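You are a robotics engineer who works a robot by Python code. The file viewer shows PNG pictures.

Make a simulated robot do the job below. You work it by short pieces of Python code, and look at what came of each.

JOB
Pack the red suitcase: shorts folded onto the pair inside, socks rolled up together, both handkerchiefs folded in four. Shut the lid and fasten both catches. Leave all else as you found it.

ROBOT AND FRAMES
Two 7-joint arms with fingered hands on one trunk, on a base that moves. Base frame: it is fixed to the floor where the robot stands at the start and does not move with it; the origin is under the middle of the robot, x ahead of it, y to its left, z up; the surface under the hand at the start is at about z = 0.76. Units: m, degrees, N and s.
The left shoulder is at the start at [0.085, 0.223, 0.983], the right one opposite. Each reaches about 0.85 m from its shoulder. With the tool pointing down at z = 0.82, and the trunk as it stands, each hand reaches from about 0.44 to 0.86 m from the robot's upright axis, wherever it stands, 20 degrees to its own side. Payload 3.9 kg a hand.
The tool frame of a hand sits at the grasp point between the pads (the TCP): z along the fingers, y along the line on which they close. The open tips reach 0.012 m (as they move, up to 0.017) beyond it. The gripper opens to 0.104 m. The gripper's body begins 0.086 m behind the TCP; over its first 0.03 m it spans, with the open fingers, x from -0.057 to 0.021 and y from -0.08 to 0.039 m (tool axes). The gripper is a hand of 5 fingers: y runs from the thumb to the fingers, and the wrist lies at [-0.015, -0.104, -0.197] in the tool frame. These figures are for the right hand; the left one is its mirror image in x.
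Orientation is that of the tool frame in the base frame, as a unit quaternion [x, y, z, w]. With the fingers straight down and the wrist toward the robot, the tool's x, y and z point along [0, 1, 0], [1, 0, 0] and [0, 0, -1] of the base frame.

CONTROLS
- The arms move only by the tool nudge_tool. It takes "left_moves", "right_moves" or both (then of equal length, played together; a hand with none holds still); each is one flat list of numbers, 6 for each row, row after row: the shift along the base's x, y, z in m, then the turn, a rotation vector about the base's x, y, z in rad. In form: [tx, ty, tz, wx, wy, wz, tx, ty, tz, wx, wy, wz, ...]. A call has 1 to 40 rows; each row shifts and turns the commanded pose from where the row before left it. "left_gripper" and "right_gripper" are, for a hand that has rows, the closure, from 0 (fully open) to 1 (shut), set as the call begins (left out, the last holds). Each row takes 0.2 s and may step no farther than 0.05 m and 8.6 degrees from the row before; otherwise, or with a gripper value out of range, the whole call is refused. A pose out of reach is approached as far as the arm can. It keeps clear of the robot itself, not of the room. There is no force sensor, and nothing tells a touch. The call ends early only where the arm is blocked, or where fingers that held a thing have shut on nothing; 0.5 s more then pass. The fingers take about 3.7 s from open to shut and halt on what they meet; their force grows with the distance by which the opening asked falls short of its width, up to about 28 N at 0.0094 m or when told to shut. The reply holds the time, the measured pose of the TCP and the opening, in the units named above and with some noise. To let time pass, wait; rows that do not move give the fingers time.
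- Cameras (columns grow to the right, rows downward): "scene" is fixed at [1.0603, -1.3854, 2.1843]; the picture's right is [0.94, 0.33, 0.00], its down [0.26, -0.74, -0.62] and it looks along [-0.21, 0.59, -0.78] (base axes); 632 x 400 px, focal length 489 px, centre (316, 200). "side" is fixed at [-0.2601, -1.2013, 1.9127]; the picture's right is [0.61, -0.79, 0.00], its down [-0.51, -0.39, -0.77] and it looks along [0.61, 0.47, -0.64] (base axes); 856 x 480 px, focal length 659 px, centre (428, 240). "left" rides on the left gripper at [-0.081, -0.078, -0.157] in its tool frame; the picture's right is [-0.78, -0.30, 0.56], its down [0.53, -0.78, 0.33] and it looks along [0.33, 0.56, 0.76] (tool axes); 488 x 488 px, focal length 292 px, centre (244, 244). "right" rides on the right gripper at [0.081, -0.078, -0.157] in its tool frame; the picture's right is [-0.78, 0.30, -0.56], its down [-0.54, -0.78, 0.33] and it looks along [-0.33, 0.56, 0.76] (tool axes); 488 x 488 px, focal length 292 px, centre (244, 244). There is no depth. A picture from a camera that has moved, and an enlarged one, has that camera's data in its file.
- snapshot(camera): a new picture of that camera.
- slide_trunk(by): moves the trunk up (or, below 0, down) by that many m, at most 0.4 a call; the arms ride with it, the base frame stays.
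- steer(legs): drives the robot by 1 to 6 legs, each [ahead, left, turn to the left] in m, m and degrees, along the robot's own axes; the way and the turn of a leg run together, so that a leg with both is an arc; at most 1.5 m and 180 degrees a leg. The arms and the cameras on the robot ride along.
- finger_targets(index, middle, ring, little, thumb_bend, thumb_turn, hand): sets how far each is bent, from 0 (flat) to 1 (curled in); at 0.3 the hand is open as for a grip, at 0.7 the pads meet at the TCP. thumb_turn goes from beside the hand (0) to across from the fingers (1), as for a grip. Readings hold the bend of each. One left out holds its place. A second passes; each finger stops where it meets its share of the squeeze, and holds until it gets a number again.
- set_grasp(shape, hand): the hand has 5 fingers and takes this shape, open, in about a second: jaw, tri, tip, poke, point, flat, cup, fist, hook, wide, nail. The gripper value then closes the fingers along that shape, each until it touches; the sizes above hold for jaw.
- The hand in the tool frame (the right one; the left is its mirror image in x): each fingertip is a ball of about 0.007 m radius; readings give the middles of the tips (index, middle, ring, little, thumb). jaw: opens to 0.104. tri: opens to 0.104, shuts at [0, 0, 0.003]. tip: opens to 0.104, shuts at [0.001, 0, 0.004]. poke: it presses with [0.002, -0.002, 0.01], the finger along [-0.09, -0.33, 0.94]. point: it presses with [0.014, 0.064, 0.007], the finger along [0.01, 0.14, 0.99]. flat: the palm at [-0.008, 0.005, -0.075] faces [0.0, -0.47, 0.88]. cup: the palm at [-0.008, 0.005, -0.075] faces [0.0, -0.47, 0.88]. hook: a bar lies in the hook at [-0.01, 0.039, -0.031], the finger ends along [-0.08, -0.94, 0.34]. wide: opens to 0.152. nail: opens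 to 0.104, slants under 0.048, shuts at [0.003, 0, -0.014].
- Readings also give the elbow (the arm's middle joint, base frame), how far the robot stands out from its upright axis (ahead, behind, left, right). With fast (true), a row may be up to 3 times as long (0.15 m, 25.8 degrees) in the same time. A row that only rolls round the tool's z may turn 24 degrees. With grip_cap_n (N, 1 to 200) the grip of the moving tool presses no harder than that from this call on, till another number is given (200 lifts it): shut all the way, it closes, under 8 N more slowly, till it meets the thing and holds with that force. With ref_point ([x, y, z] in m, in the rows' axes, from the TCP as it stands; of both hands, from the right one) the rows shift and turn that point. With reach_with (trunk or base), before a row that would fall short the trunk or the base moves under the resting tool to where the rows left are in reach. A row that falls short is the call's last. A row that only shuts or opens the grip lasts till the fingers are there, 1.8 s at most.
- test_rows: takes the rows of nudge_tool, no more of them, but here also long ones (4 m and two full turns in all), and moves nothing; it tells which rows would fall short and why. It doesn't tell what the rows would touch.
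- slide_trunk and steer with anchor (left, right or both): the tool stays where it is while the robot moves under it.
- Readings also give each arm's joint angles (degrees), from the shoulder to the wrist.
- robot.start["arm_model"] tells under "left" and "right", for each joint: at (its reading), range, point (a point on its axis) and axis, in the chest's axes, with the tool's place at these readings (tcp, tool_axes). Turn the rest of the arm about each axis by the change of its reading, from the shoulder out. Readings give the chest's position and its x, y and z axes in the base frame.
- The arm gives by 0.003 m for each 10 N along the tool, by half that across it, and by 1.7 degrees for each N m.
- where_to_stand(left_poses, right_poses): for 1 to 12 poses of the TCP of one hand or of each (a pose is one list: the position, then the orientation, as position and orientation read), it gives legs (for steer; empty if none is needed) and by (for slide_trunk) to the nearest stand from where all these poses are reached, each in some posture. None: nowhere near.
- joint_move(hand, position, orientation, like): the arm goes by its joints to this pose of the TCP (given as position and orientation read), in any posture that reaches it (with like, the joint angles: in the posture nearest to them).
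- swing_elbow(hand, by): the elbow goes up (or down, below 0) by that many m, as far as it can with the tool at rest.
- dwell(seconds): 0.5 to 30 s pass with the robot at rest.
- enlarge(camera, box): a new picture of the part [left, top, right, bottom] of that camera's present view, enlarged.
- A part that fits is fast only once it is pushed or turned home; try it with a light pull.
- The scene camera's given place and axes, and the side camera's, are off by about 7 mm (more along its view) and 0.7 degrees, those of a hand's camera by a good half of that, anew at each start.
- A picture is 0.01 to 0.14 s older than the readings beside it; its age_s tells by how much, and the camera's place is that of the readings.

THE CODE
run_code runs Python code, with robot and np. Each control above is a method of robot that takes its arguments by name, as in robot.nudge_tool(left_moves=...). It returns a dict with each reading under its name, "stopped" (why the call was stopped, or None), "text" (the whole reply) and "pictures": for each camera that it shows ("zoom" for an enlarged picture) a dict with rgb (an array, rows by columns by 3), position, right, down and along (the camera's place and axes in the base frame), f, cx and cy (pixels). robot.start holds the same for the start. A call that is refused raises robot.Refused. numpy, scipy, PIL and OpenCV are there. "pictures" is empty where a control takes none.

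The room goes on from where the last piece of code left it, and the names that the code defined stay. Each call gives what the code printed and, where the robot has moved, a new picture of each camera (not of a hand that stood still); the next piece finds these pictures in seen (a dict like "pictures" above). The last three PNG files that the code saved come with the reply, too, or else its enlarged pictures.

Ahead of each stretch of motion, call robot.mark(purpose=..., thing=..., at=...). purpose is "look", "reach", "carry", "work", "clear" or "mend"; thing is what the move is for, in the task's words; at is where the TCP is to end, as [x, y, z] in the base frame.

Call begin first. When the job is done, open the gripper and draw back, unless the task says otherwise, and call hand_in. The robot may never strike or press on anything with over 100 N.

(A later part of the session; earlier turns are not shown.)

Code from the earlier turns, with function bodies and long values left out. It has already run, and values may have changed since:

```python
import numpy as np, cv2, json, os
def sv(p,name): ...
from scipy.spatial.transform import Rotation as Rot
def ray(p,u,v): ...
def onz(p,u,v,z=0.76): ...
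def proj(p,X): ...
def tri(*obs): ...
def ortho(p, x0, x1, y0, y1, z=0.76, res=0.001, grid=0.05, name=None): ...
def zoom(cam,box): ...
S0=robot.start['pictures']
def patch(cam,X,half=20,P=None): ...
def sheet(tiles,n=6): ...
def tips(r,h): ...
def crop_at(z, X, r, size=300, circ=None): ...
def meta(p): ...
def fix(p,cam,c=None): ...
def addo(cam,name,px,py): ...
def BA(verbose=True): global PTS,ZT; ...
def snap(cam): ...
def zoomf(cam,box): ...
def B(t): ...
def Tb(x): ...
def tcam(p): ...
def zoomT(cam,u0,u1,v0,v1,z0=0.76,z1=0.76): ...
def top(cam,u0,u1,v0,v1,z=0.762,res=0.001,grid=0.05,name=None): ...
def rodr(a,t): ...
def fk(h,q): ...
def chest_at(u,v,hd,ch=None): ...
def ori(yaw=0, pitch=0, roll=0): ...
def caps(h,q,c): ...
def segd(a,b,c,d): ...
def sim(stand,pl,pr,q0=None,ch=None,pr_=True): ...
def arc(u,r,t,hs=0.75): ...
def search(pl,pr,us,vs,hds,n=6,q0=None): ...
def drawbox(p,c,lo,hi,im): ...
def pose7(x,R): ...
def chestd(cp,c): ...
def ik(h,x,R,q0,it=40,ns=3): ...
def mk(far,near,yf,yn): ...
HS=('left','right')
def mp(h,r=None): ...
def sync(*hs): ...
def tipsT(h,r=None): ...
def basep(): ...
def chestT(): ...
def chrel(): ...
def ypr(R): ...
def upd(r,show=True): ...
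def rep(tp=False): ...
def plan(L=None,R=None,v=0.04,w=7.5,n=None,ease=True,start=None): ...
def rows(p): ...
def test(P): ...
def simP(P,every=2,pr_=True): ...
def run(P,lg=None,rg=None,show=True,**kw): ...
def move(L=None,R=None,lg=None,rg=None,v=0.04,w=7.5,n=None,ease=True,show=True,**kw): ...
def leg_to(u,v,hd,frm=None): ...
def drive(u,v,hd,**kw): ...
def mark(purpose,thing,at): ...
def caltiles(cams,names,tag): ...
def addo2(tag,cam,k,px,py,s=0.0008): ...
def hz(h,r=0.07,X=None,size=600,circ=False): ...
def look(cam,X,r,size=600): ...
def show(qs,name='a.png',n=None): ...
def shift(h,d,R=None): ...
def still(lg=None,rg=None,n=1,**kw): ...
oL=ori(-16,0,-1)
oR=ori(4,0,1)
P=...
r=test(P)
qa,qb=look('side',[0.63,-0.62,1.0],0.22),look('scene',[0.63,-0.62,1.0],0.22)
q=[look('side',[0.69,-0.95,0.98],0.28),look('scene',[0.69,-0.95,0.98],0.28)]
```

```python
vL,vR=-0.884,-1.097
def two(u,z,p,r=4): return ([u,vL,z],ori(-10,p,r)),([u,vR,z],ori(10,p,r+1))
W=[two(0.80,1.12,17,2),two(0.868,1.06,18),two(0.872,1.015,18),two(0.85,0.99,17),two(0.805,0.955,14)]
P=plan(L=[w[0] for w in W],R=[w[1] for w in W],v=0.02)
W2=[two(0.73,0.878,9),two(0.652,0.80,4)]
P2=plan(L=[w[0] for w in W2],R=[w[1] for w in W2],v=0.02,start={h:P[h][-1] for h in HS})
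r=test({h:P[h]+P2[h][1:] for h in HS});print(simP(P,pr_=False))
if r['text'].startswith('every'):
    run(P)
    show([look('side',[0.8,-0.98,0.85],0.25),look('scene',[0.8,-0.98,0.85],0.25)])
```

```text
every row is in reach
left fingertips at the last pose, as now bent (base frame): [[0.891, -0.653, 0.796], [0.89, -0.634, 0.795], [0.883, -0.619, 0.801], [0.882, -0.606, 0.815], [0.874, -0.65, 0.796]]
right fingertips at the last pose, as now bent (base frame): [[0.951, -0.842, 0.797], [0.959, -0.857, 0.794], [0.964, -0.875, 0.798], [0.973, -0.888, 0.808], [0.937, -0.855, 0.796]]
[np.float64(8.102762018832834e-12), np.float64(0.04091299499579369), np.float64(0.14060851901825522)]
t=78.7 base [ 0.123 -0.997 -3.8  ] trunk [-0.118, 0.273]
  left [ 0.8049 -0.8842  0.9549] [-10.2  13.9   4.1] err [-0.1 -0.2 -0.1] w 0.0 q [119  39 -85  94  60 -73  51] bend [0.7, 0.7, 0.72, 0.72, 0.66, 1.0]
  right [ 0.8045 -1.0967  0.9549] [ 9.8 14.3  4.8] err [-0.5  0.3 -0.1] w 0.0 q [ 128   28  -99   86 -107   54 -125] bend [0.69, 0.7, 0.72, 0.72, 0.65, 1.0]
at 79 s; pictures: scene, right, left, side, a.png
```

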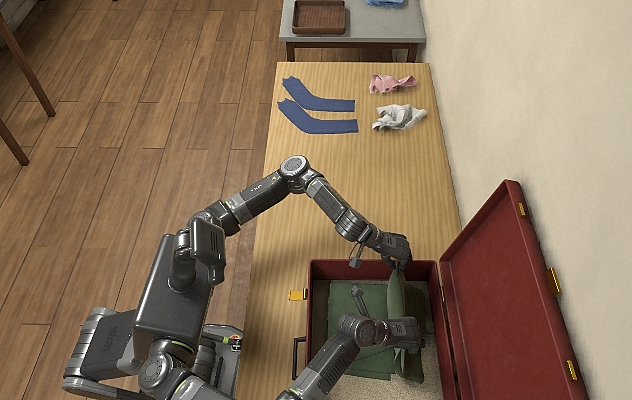

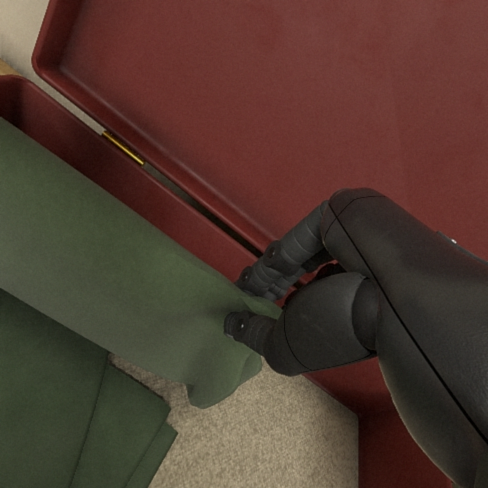

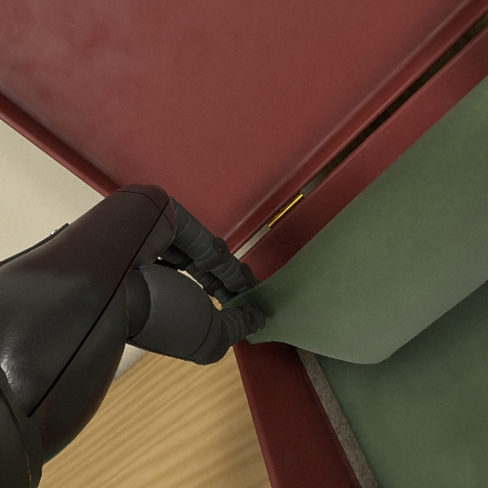

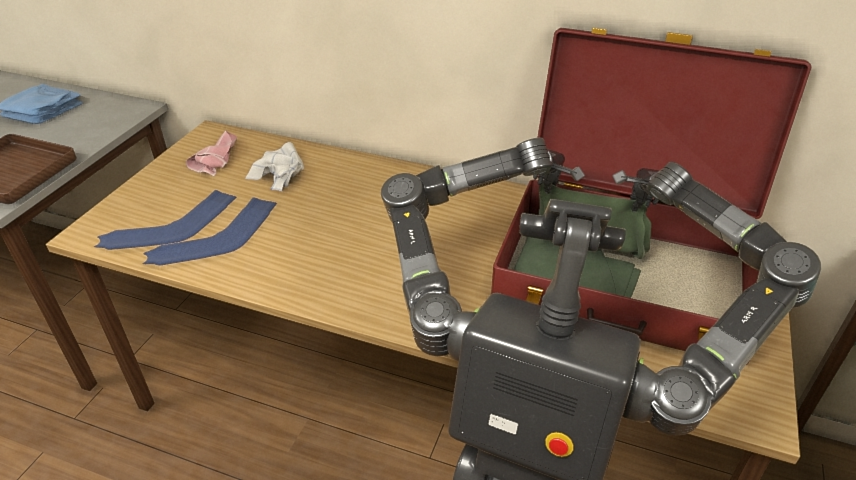

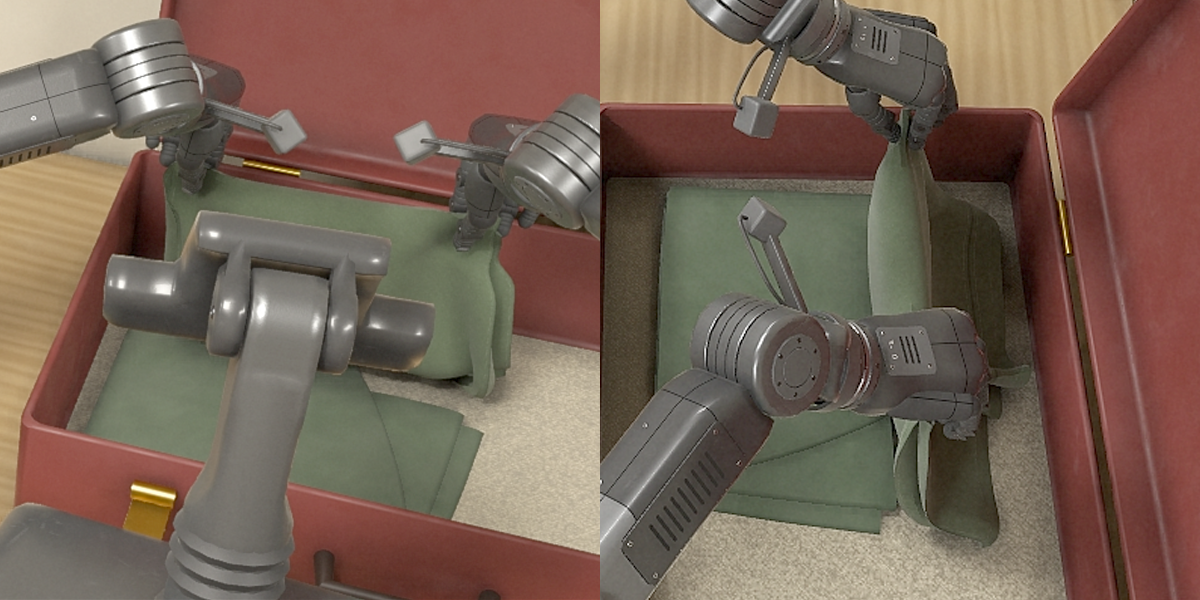

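```python
W2=[two(0.73,0.882,9),two(0.648,0.805,4)]
move(L=[w[0] for w in W2],R=[w[1] for w in W2],v=0.02)
show([look('left',[0.7,-0.95,0.79],0.16),look('right',[0.7,-1.05,0.79],0.16)]);top('scene',0.5,0.97,-1.25,-0.78,z=0.785,res=0.0007,name='b.png')
```

```text
t=81.7 base [ 0.123 -0.997 -3.8  ] trunk [-0.118, 0.273]
  left [ 0.6482 -0.8842  0.8081] [-10.1   4.4   4.2] err [ 0.2 -0.2  3.1] w 0.0 q [109  49 -91 127  52 -82  74] bend [0.7, 0.7, 0.72, 0.72, 0.66, 1.0]
  right [ 0.6483 -1.0966  0.8085] [9.9 4.3 5.1] err [0.3 0.4 3.5] w 0.0 q [ 121   38 -106  120 -123   61  -98] bend [0.69, 0.71, 0.72, 0.72, 0.65, 1.0]
at 82 s; pictures: scene, right, left, side, a.png, b.png
```

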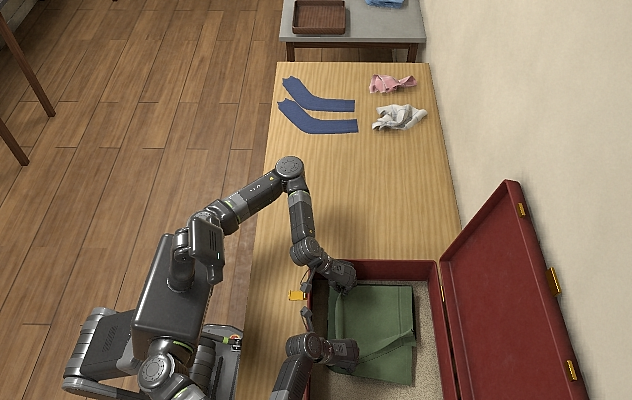

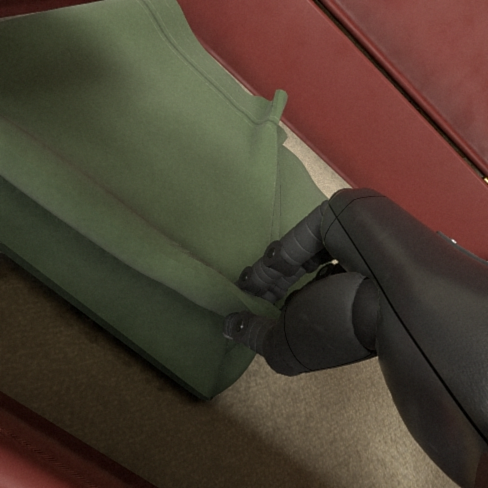

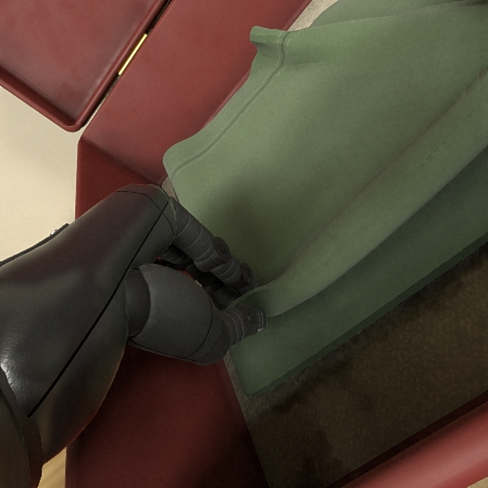

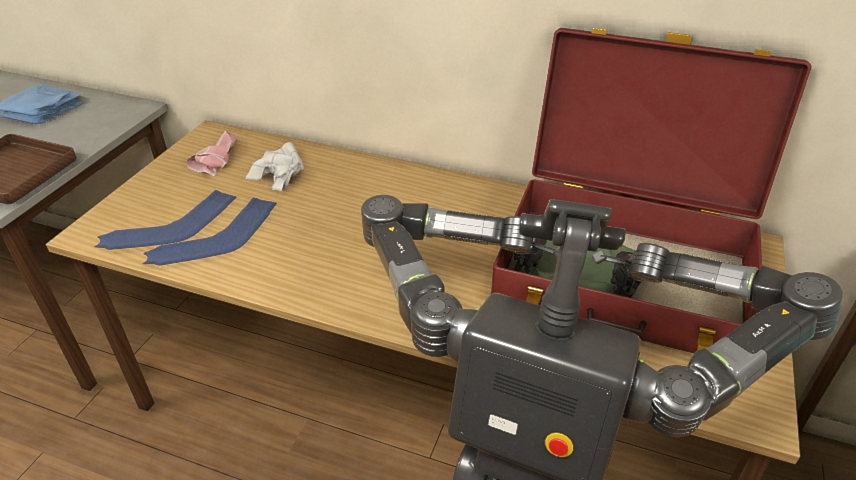

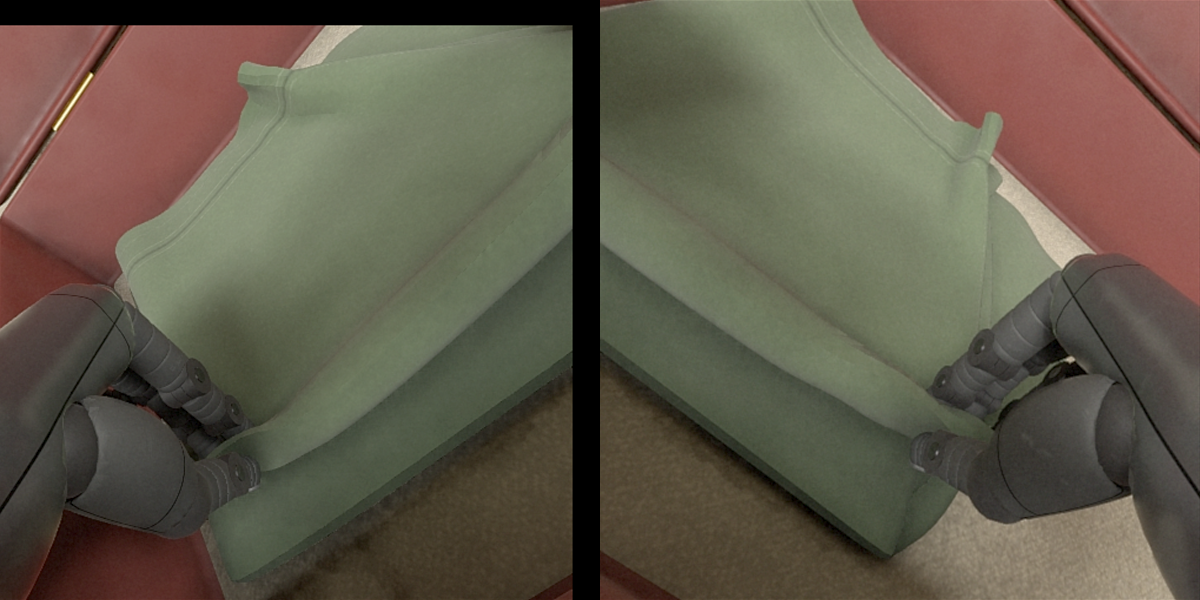

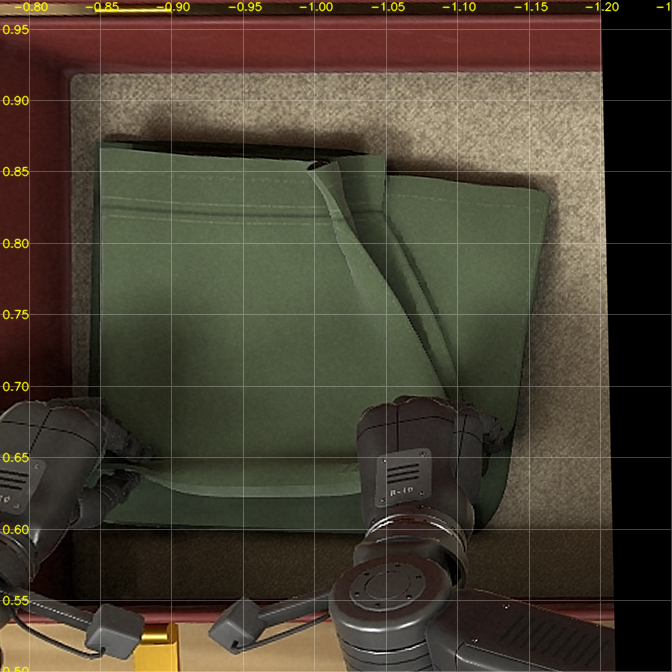

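```python
mark('clear','shorts',[0.63,-0.89,0.95])
W=[two(0.642,0.816,0),two(0.636,0.82,-4)]
move(L=[w[0] for w in W],R=[w[1] for w in W],lg=0.7,rg=0.7,n=6,show=False)
q=[look('left',[0.66,-0.92,0.8],0.1),look('right',[0.66,-1.07,0.8],0.1)]
W=[two(0.628,0.845,-4),two(0.625,0.95,0)]
move(L=[w[0] for w in W],R=[w[1] for w in W],v=0.03)
show(q);top('scene',0.5,0.97,-1.25,-0.78,z=0.79,res=0.0007,name='b.png')
```

```text
t=84.9 base [ 0.123 -0.997 -3.8  ] trunk [-0.118, 0.273]
  left [ 0.625  -0.8838  0.9497] [-10.    0.1   4.4] err [-0.   0.2 -0.3] w 0.0309 q [125  46 -80 120  78 -94  66] bend [0.58, 0.58, 0.58, 0.58, 0.58, 1.0]
  right [ 0.6248 -1.0966  0.9499] [ 9.9 -0.1  4.9] err [-0.2  0.4 -0.1] w 0.0339 q [ 136   38  -96  114  -94   72 -112] bend [0.58, 0.58, 0.58, 0.58, 0.56, 1.0]
at 85 s; pictures: scene, right, left, side, a.png, b.png
```

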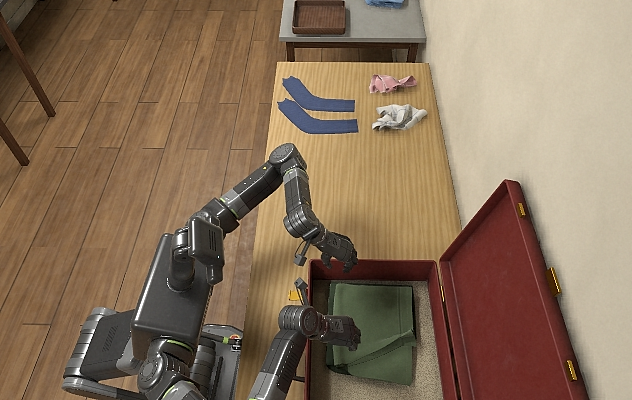

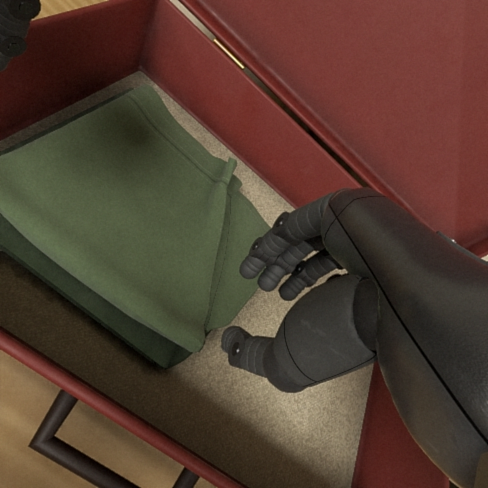

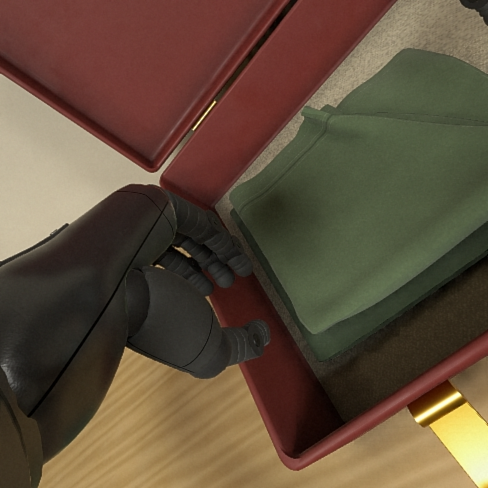

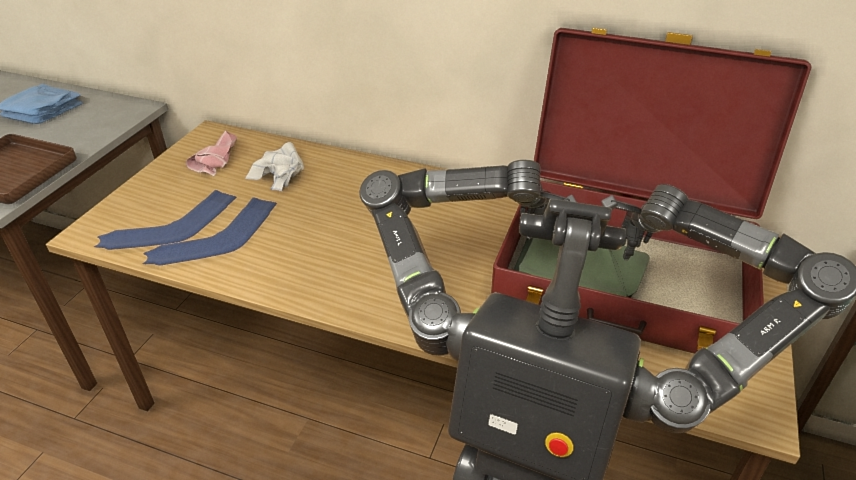

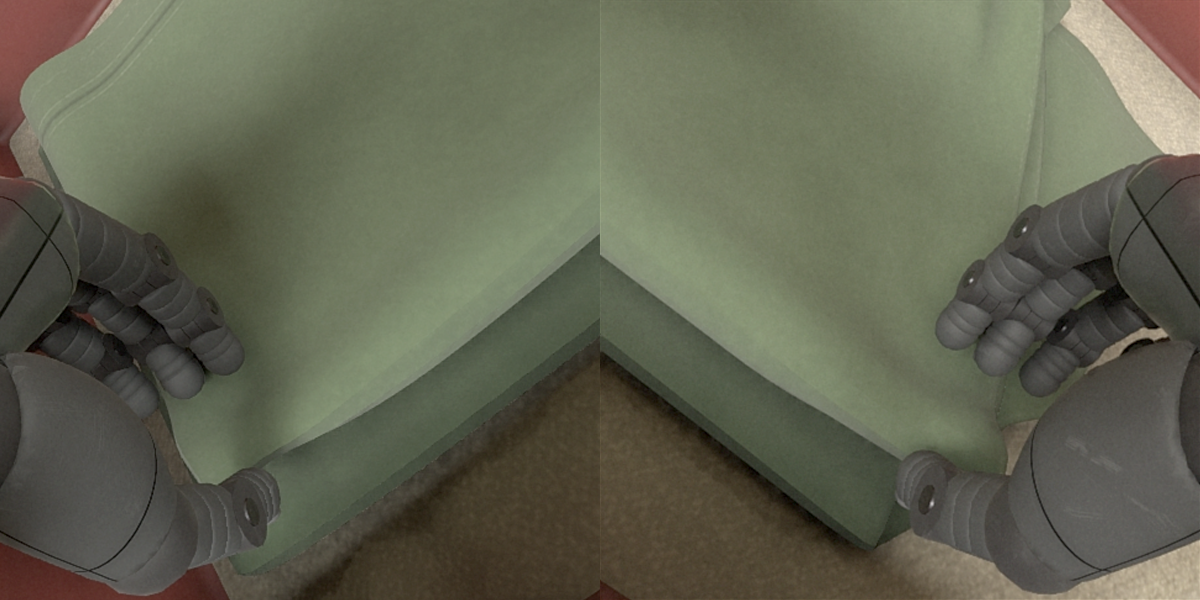

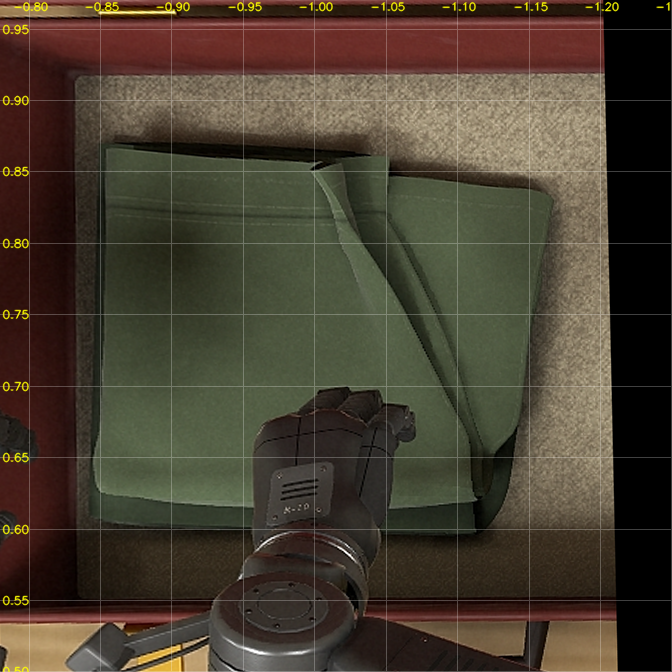

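```python
im=top('scene',0.33,0.78,-0.16,0.32,z=0.764,res=0.0006,name='a.png');top('side',0.33,0.78,-0.16,0.32,z=0.764,res=0.0006,name='b.png')
QN={'left':[110,50,-85,115,70,-80,50],'right':[120,35,-95,115,-110,70,-110]}
def prange(h,stand,x,yaw,roll=0):
    c=chest_at(*stand);q0,e=ik(h,c[1].T@(np.array(x)-c[0]),c[1].T@ori(yaw,0,roll),QN[h],it=60)
    if e>0.002: return None
    out=[]
    for sg in(-1,1):
        q=q0;last=0
        for p in range(10,91,10):
            q,e=ik(h,c[1].T@(np.array(x)-c[0]),c[1].T@ori(yaw,sg*p,roll),q)
            cp=caps(h,q,c)
            if e>0.002 or chestd(cp,c)<0.01: break
            last=sg*p
        out.append(last)
    return out
for h in HS:
    for d in [0.45,0.55,0.65]:
        for lat in [0.2,0.0,-0.2]:
            s=1 if h=='left' else -1
            print(h,d,lat*s,[(y,prange(h,(0,0,0),[d,lat*s,0.79],y)) for y in ([-120,-90,-60,-30,0,30] if h=='left' else [-90,-60,-30,0,30,60])])
```

```text
left 0.45 0.2 [(-120, [-90, 70]), (-90, [-90, 90]), (-60, [-90, 90]), (-30, [-90, 20]), (0, [-90, 0]), (30, [-90, 10])]
left 0.45 0.0 [(-120, [-90, 90]), (-90, [-80, 90]), (-60, [-80, 90]), (-30, [-80, 90]), (0, [-90, 40]), (30, [-90, 30])]
left 0.45 -0.2 [(-120, [-20, 90]), (-90, [-30, 90]), (-60, [-30, 90]), (-30, [-30, 90]), (0, [-40, 30]), (30, None)]
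left 0.55 0.2 [(-120, [-90, 40]), (-90, [-90, 90]), (-60, [-90, 90]), (-30, [-70, 90]), (0, [-70, 90]), (30, [-80, 40])]
left 0.55 0.0 [(-120, [-90, 70]), (-90, [-70, 90]), (-60, [-60, 90]), (-30, [-50, 90]), (0, [-60, 90]), (30, [-80, 50])]
left 0.55 -0.2 [(-120, None), (-90, [-10, 90]), (-60, [-20, 90]), (-30, [-20, 90]), (0, [-20, 90]), (30, None)]
left 0.65 0.2 [(-120, [-90, 0]), (-90, [-90, 50]), (-60, [-50, 90]), (-30, [-40, 90]), (0, [-40, 90]), (30, [-50, 90])]
left 0.65 0.0 [(-120, None), (-90, [-30, 70]), (-60, [-30, 90]), (-30, [-30, 90]), (0, [-30, 90]), (30, [-40, 60])]
left 0.65 -0.2 [(-120, None), (-90, None), (-60, [0, 90]), (-30, [0, 90]), (0, None), (30, None)]
right 0.45 -0.2 [(-90, [-90, 40]), (-60, [-90, 50]), (-30, [-90, 10]), (0, [-90, 0]), (30, [-80, 20]), (60, None)]
right 0.45 -0.0 [(-90, [-90, 10]), (-60, [-90, 20]), (-30, [-90, 30]), (0, [-90, 40]), (30, [-80, 20]), (60, [-60, 90])]
right 0.45 0.2 [(-90, None), (-60, None), (-30, None), (0, [-40, 30]), (30, [-30, 40]), (60, [-30, 40])]
right 0.55 -0.2 [(-90, [-90, 30]), (-60, [-90, 50]), (-30, [-80, 40]), (0, [-70, 20]), (30, [-50, 90]), (60, None)]
right 0.55 -0.0 [(-90, [-90, 10]), (-60, [-90, 30]), (-30, [-80, 50]), (0, [-60, 50]), (30, [-50, 20]), (60, [0, 90])]
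right 0.55 0.2 [(-90, None), (-60, None), (-30, None), (0, [-20, 40]), (30, [-20, 30]), (60, [-10, 90])]
right 0.65 -0.2 [(-90, [-90, 30]), (-60, [-60, 50]), (-30, [-50, 60]), (0, [-40, 20]), (30, [-10, 90]), (60, None)]
right 0.65 -0.0 [(-90, None), (-60, [-70, 30]), (-30, [-40, 60]), (0, [-30, 50]), (30, [-20, 30]), (60, None)]
right 0.65 0.2 [(-90, None), (-60, None), (-30, None), (0, None), (30, [0, 30]), (60, None)]
at 85 s; pictures: a.png, b.png
```

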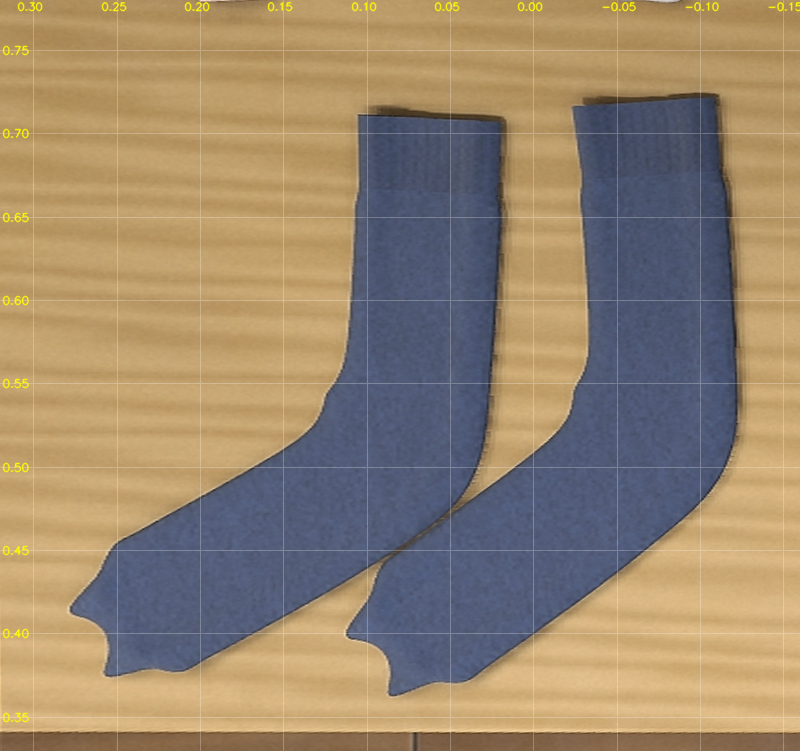

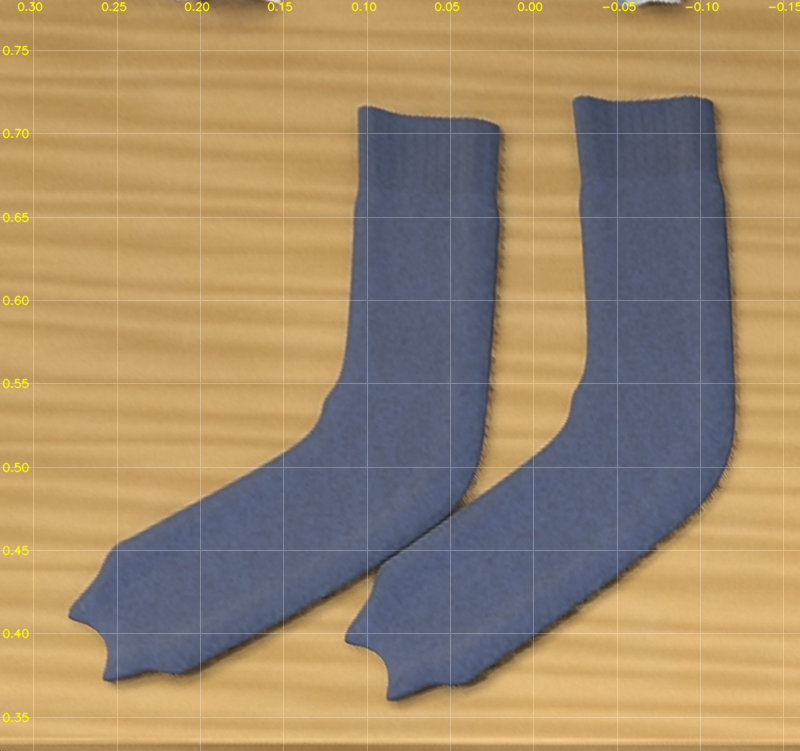

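```python
scT=tcam(fix(S0['scene'],'scene'));print(onz(scT,53,115,0),onz(scT,26,165,0),onz(scT,281,36,0.76),onz(scT,425,36,0.76))
def dirv(yaw): return np.array([np.cos(np.radians(yaw)),np.sin(np.radians(yaw)),0])
gL=np.array([0.385,0.089,0])+0.036*dirv(-54)-0.004*dirv(36);gR=np.array([0.719,-0.067,0])-0.030*dirv(3.5)+0.004*dirv(93.5)
Rz=Rot.from_euler('z',-7.0,degrees=True).as_matrix()
BA_=lambda x:np.array([0.709,0.062,0])+Rz@(x-[0.719,-0.067,0])
print(gL,gR,BA_(gL),BA_(gR),BA_(np.array([0.385,0.089,0])))
Z=lambda x,z:np.array([x[0],x[1],z])
stand=(-0.03,0.07,4)
w,_=sim(stand,[(Z(gL,0.77),ori(-54)),(Z(BA_(gL),0.78),ori(-61))],[(Z(gR,0.77),ori(3.5)),(Z(BA_(gR),0.78),ori(-3.5))],q0=QN)
print(prange('left',stand,[0.42,0.22,0.78],-60),prange('left',stand,[0.5,0.09,0.79],-40),prange('left',stand,[0.56,0.07,0.79],-3))
if w[0]<0.002:
    mark('reach','socks',Z(gL,0.772))
    drive(*stand)
    P=plan(L=[(Z(gL,0.86)+[0.01,0.02,0],ori(-40,0,1)),(Z(gL,0.80),ori(-54))],R=[(Z(gR,0.87)-[0.03,0,0],ori(6,0,1)),(Z(gR,0.80),ori(3.5))],v=0.03)
    r=test(P);print(simP(P,pr_=False))
    if r['text'].startswith('every'):
        run(P,0.66,0.66)
        show([hz('left',0.08),hz('right',0.08)])
```

```text
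[-1.2683  0.8562  0.    ] [-1.2656  0.3925  0.    ] [0.3427 0.6167 0.76  ] [1.0853 0.6243 0.76  ]
[0.4029 0.0575 0.    ] [ 0.6888 -0.0648  0.    ] [0.4105 0.2241 0.    ] [0.6793 0.0678 0.    ] [0.3965 0.2575 0.    ]
0 L [101  28 -88 121  63 -62  40] 0.000 R [ 110   33 -101   77 -114   58 -126] 0.000 arms 0.150 fing-cam chest 0.152 elz 0.96 1.00
1 L [102  58 -87 124  88 -54   0] 0.000 R [ 110   14 -100   68 -117   68 -110] 0.000 arms 0.150 fing-cam chest 0.173 elz 0.97 1.01
[-90, 90] [-60, 90] [-40, 90]
t=90.7 base [-0.033  0.08   4.1  ] trunk [-0.12, 0.271]
  left [0.4499 0.2626 0.9502] [-2.  -0.   4.2] err [0. 0. 0.] w 0.0309 q [125  45 -80 120  78 -94  66] bend [0.58, 0.58, 0.58, 0.58, 0.58, 1.0]
  right [0.4788 0.0521 0.9504] [17.9 -0.2  4.9] err [0. 0. 0.] w 0.0339 q [ 136   38  -96  114  -94   72 -112] bend [0.58, 0.58, 0.58, 0.58, 0.56, 1.0]
every row is in reach
left fingertips at the last pose, as now bent (base frame): [[0.38, 0.159, 0.796], [0.391, 0.172, 0.796], [0.401, 0.186, 0.799], [0.412, 0.196, 0.812], [0.348, 0.19, 0.797]]
right fingertips at the last pose, as now bent (base frame): [[0.695, 0.16, 0.796], [0.702, 0.144, 0.796], [0.707, 0.129, 0.8], [0.715, 0.115, 0.812], [0.654, 0.137, 0.798]]
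[np.float64(5.428277594471198e-10), np.float64(0.027523695322026278), np.float64(0.130974653308005)]
t=94.4 base [-0.033  0.08   4.1  ] trunk [-0.12, 0.271]
  left [0.4025 0.0582 0.8004] [-54.  -0.   0.] err [-0.4  0.7  0.4] w 0.0342 q [105  26 -87 120  68 -63  42] bend [0.57, 0.56, 0.57, 0.57, 0.57, 1.0]
  right [ 0.6884 -0.0643  0.8001] [3.4 0.  0.2] err [-0.4  0.5  0.1] w 0.0372 q [ 116   35 -106   78 -108   57 -127] bend [0.56, 0.57, 0.56, 0.56, 0.55, 1.0]
at 94 s; pictures: scene, right, left, side, a.png
```

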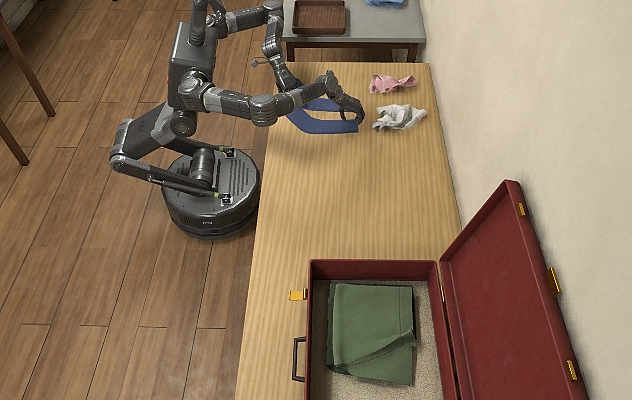

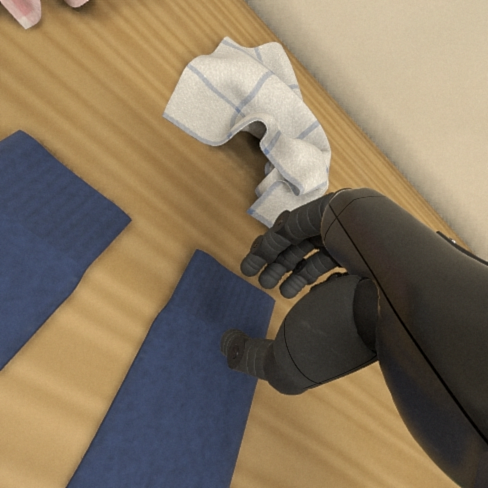

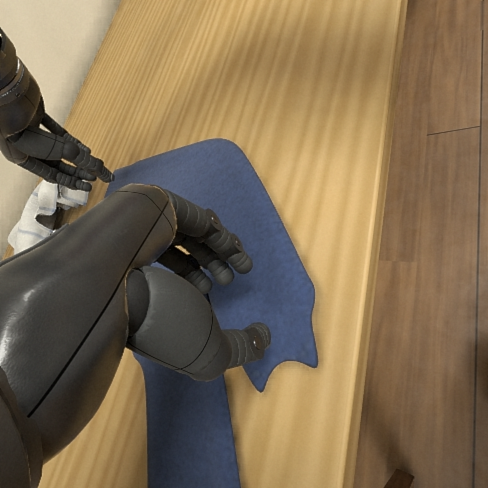

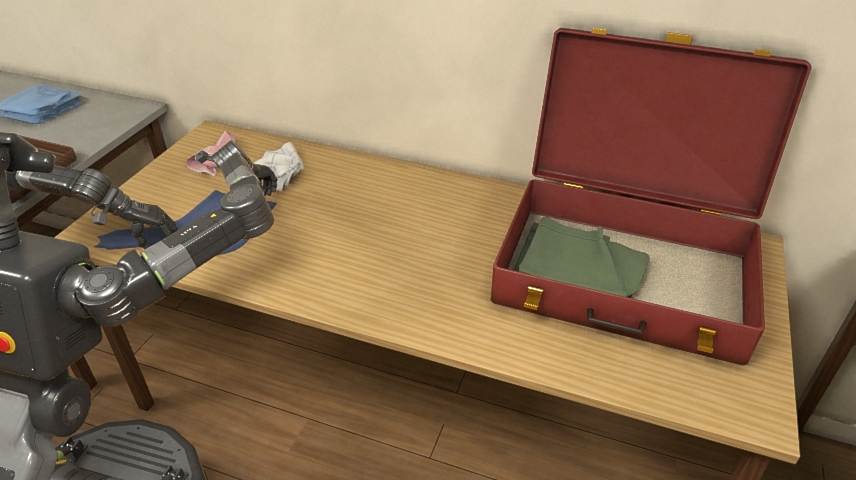

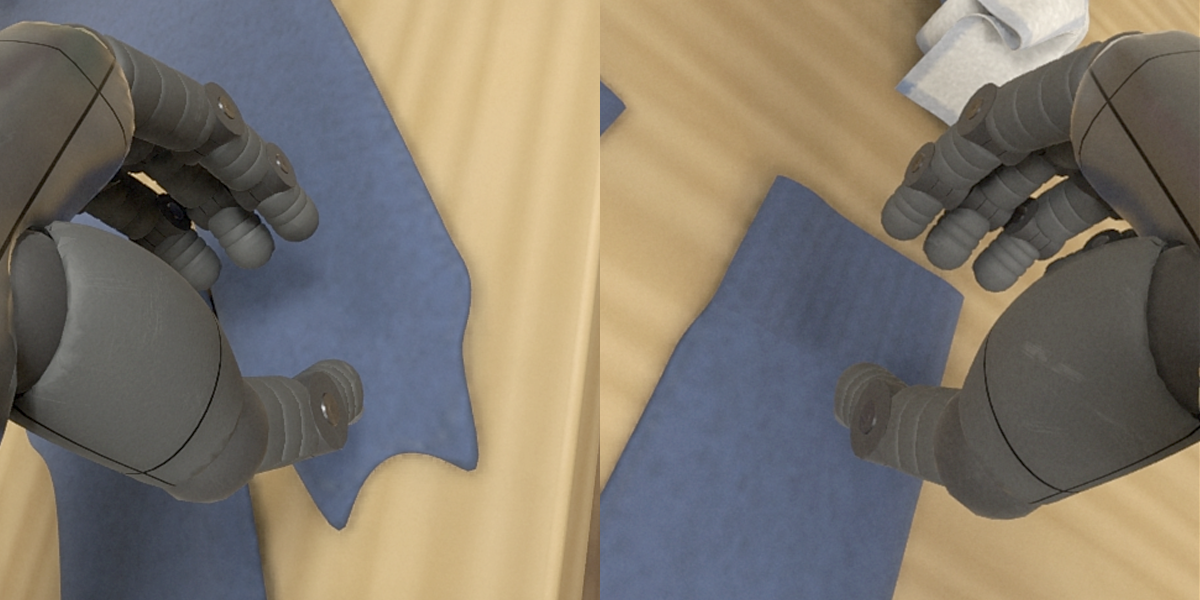

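```python
WH1=look('right',[0.86,0.0,0.78],0.13,size=800)
move(L=[(Z(gL,0.78),ori(-54)),(Z(gL,0.7715),ori(-54))],R=[(Z(gR,0.78)-[0.002,0,0],ori(3.5)),(Z(gR,0.7715)-[0.002,0,0],ori(3.5))],v=0.012)
still(1,1);rep(True)
show([hz('left',0.08),hz('right',0.08)]);sv(WH1,'b.png')
```

```text
t=95.6 base [-0.033  0.08   4.1  ] trunk [-0.12, 0.271]
  left [0.4019 0.0585 0.7729] [-54.    0.1   0.1] err [-1.   0.9  1.4] w 0.0345 q [102  26 -89 120  63 -62  42] bend [0.56, 0.56, 0.57, 0.57, 0.57, 1.0]
  right [ 0.6866 -0.0641  0.7736] [3.4 0.1 0.3] err [-0.2  0.7  2.1] w 0.0372 q [ 114   35 -107   78 -110   54 -125] bend [0.56, 0.57, 0.56, 0.56, 0.55, 1.0]
t=98.3 base [-0.033  0.08   4.1  ] trunk [-0.12, 0.271]
  left [0.4031 0.0581 0.7729] [-53.9   0.1   0.1] err [0.2 0.5 1.4] w 0.0 q [102  26 -89 120  63 -62  42] bend [0.68, 0.72, 0.72, 0.72, 0.7, 1.0]
  right [ 0.6865 -0.0638  0.7742] [ 3.4 -0.   0.3] err [-0.3  1.1  2.7] w 0.0 q [ 114   35 -107   78 -110   55 -125] bend [0.7, 0.71, 0.72, 0.72, 0.7, 1.0]
t=98.3 base [-0.033  0.08   4.1  ] trunk [-0.12, 0.271]
  left [0.4031 0.0581 0.7729] [-53.9   0.1   0.1] err [0.2 0.5 1.4] w 0.0 q [102  26 -89 120  63 -62  42] bend [0.68, 0.72, 0.72, 0.72, 0.7, 1.0]
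[[0.4011 0.0513 0.7677]
 [0.4135 0.0647 0.77  ]
 [0.4247 0.0754 0.7725]
 [0.4381 0.0818 0.7848]
 [0.3977 0.0649 0.7694]]
  right [ 0.6865 -0.0638  0.7742] [ 3.4 -0.   0.3] err [-0.3  1.1  2.7] w 0.0 q [ 114   35 -107   78 -110   55 -125] bend [0.7, 0.71, 0.72, 0.72, 0.7, 1.0]
[[ 0.6903 -0.0585  0.7706]
 [ 0.6894 -0.0738  0.7692]
 [ 0.688  -0.0919  0.7735]
 [ 0.6915 -0.1057  0.7862]
 [ 0.6787 -0.0644  0.7707]]
at 98 s; pictures: scene, right, left, side, a.png, b.png
```

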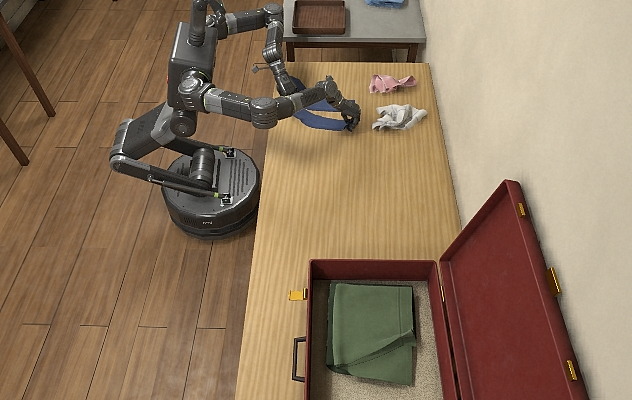

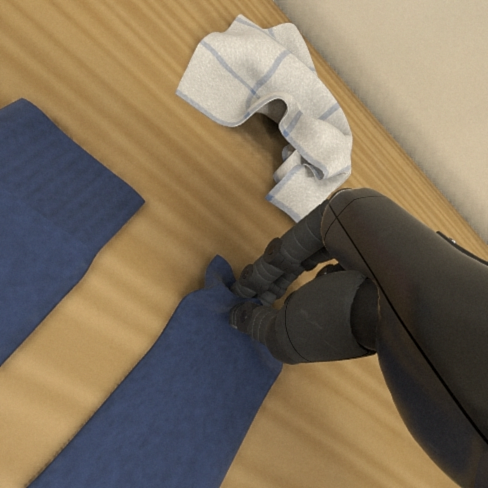

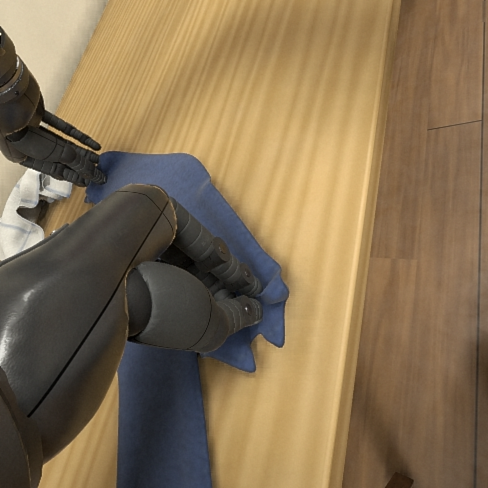

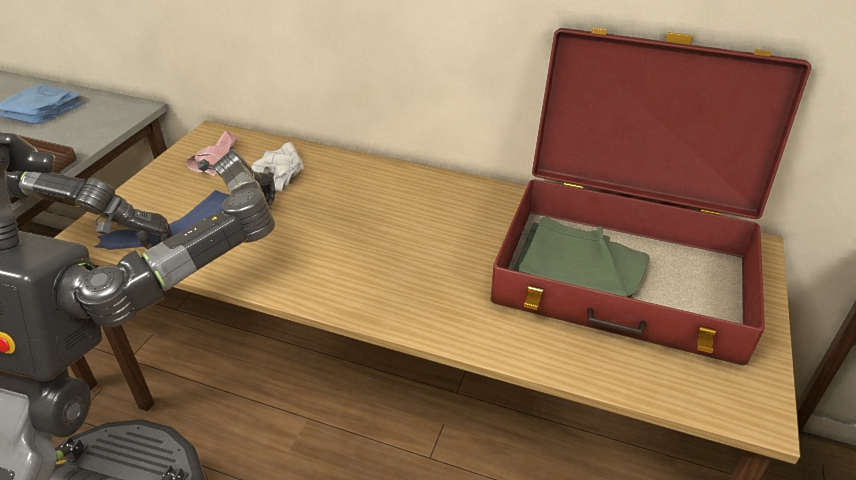

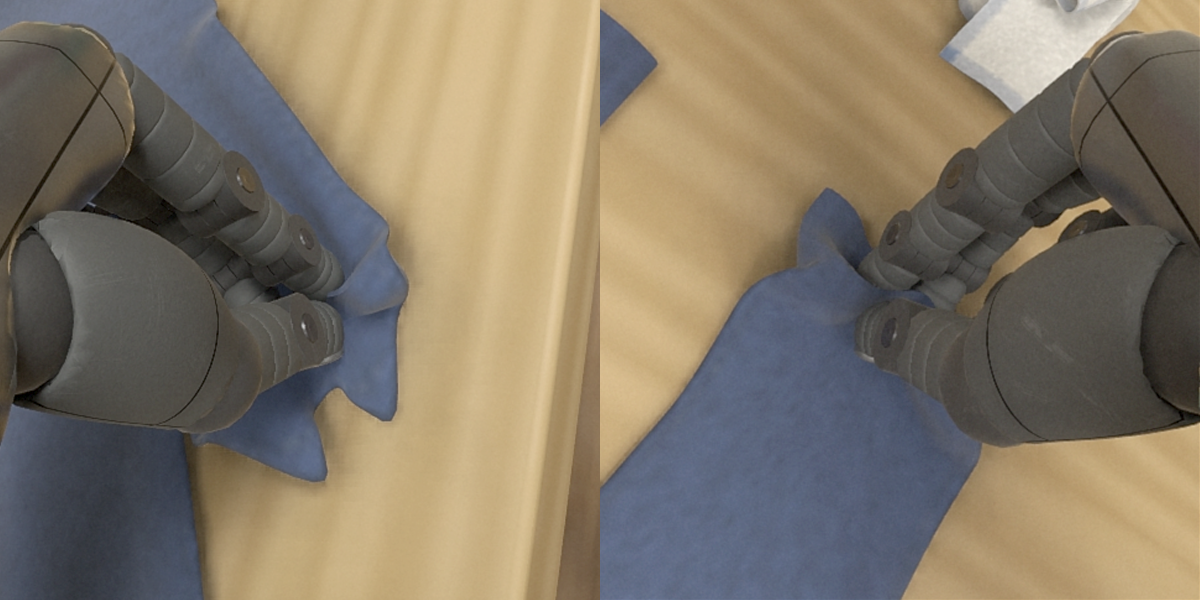

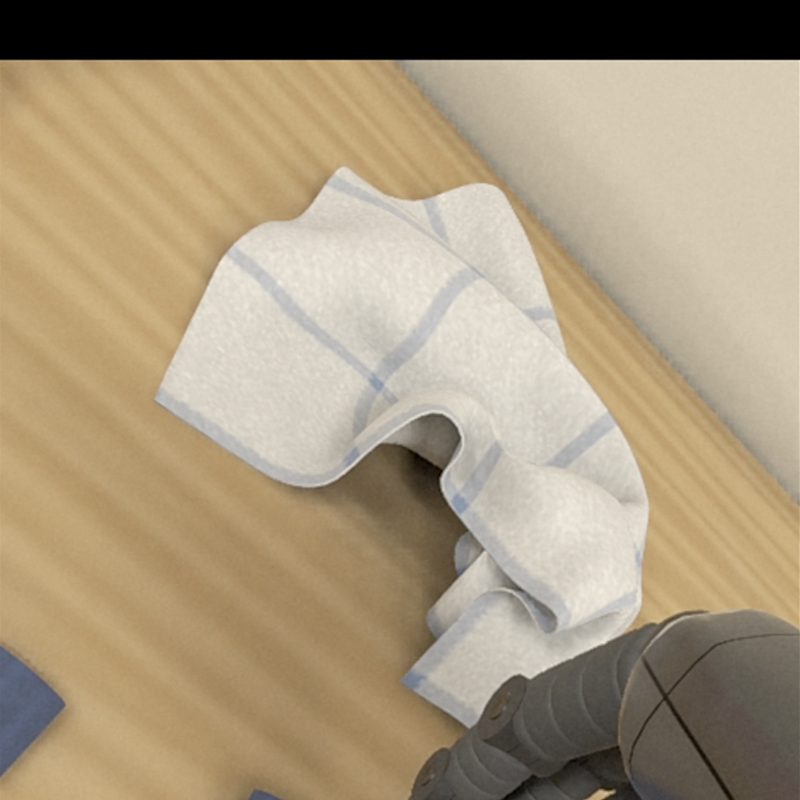

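```python
eL=BA_(gL)+0.014*dirv(-61);eR=BA_(gR-[0.002,0,0])-0.014*dirv(-3.5)
mark('carry','socks',Z(eL,0.78))
fr=[(0.08,0.815),(0.25,0.85),(0.6,0.835),(0.88,0.80),(1,0.779)]
P=plan(L=[(Z(gL+(eL-gL)*f,z),ori(-54-7*f)) for f,z in fr],R=[(Z(gR+(eR-gR)*f,z),ori(3.5-7*f)) for f,z in fr],v=0.018)
r=test(P)
if r['text'].startswith('every'):
    run(P)
    top('scene',0.33,0.78,-0.16,0.32,z=0.766,res=0.0007,name='a.png');show([look('left',[0.47,0.14,0.77],0.14),look('right',[0.62,0.08,0.77],0.14)],'b.png')
```

```text
every row is in reach
left fingertips at the last pose, as now bent (base frame): [[0.332, 0.321, 0.774], [0.342, 0.336, 0.776], [0.352, 0.349, 0.779], [0.364, 0.359, 0.791], [0.327, 0.334, 0.775]]
right fingertips at the last pose, as now bent (base frame): [[0.614, 0.273, 0.774], [0.616, 0.254, 0.776], [0.617, 0.238, 0.778], [0.624, 0.226, 0.791], [0.604, 0.264, 0.776]]
t=102.2 base [-0.033  0.08   4.1  ] trunk [-0.12, 0.271]
  left [0.4167 0.2141 0.7788] [-60.8  -0.   -0.1] err [-0.6  2.2 -0.2] w 0.0 q [ 99  54 -84 122  85 -56   4] bend [0.69, 0.71, 0.72, 0.72, 0.7, 1.0]
  right [0.6631 0.0697 0.7786] [-3.5 -0.  -0.2] err [-0.3  0.8 -0.4] w 0.0 q [ 115   16 -108   75 -114   65 -105] bend [0.68, 0.71, 0.72, 0.72, 0.71, 1.0]
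at 102 s; pictures: scene, right, left, side, a.png, b.png
```

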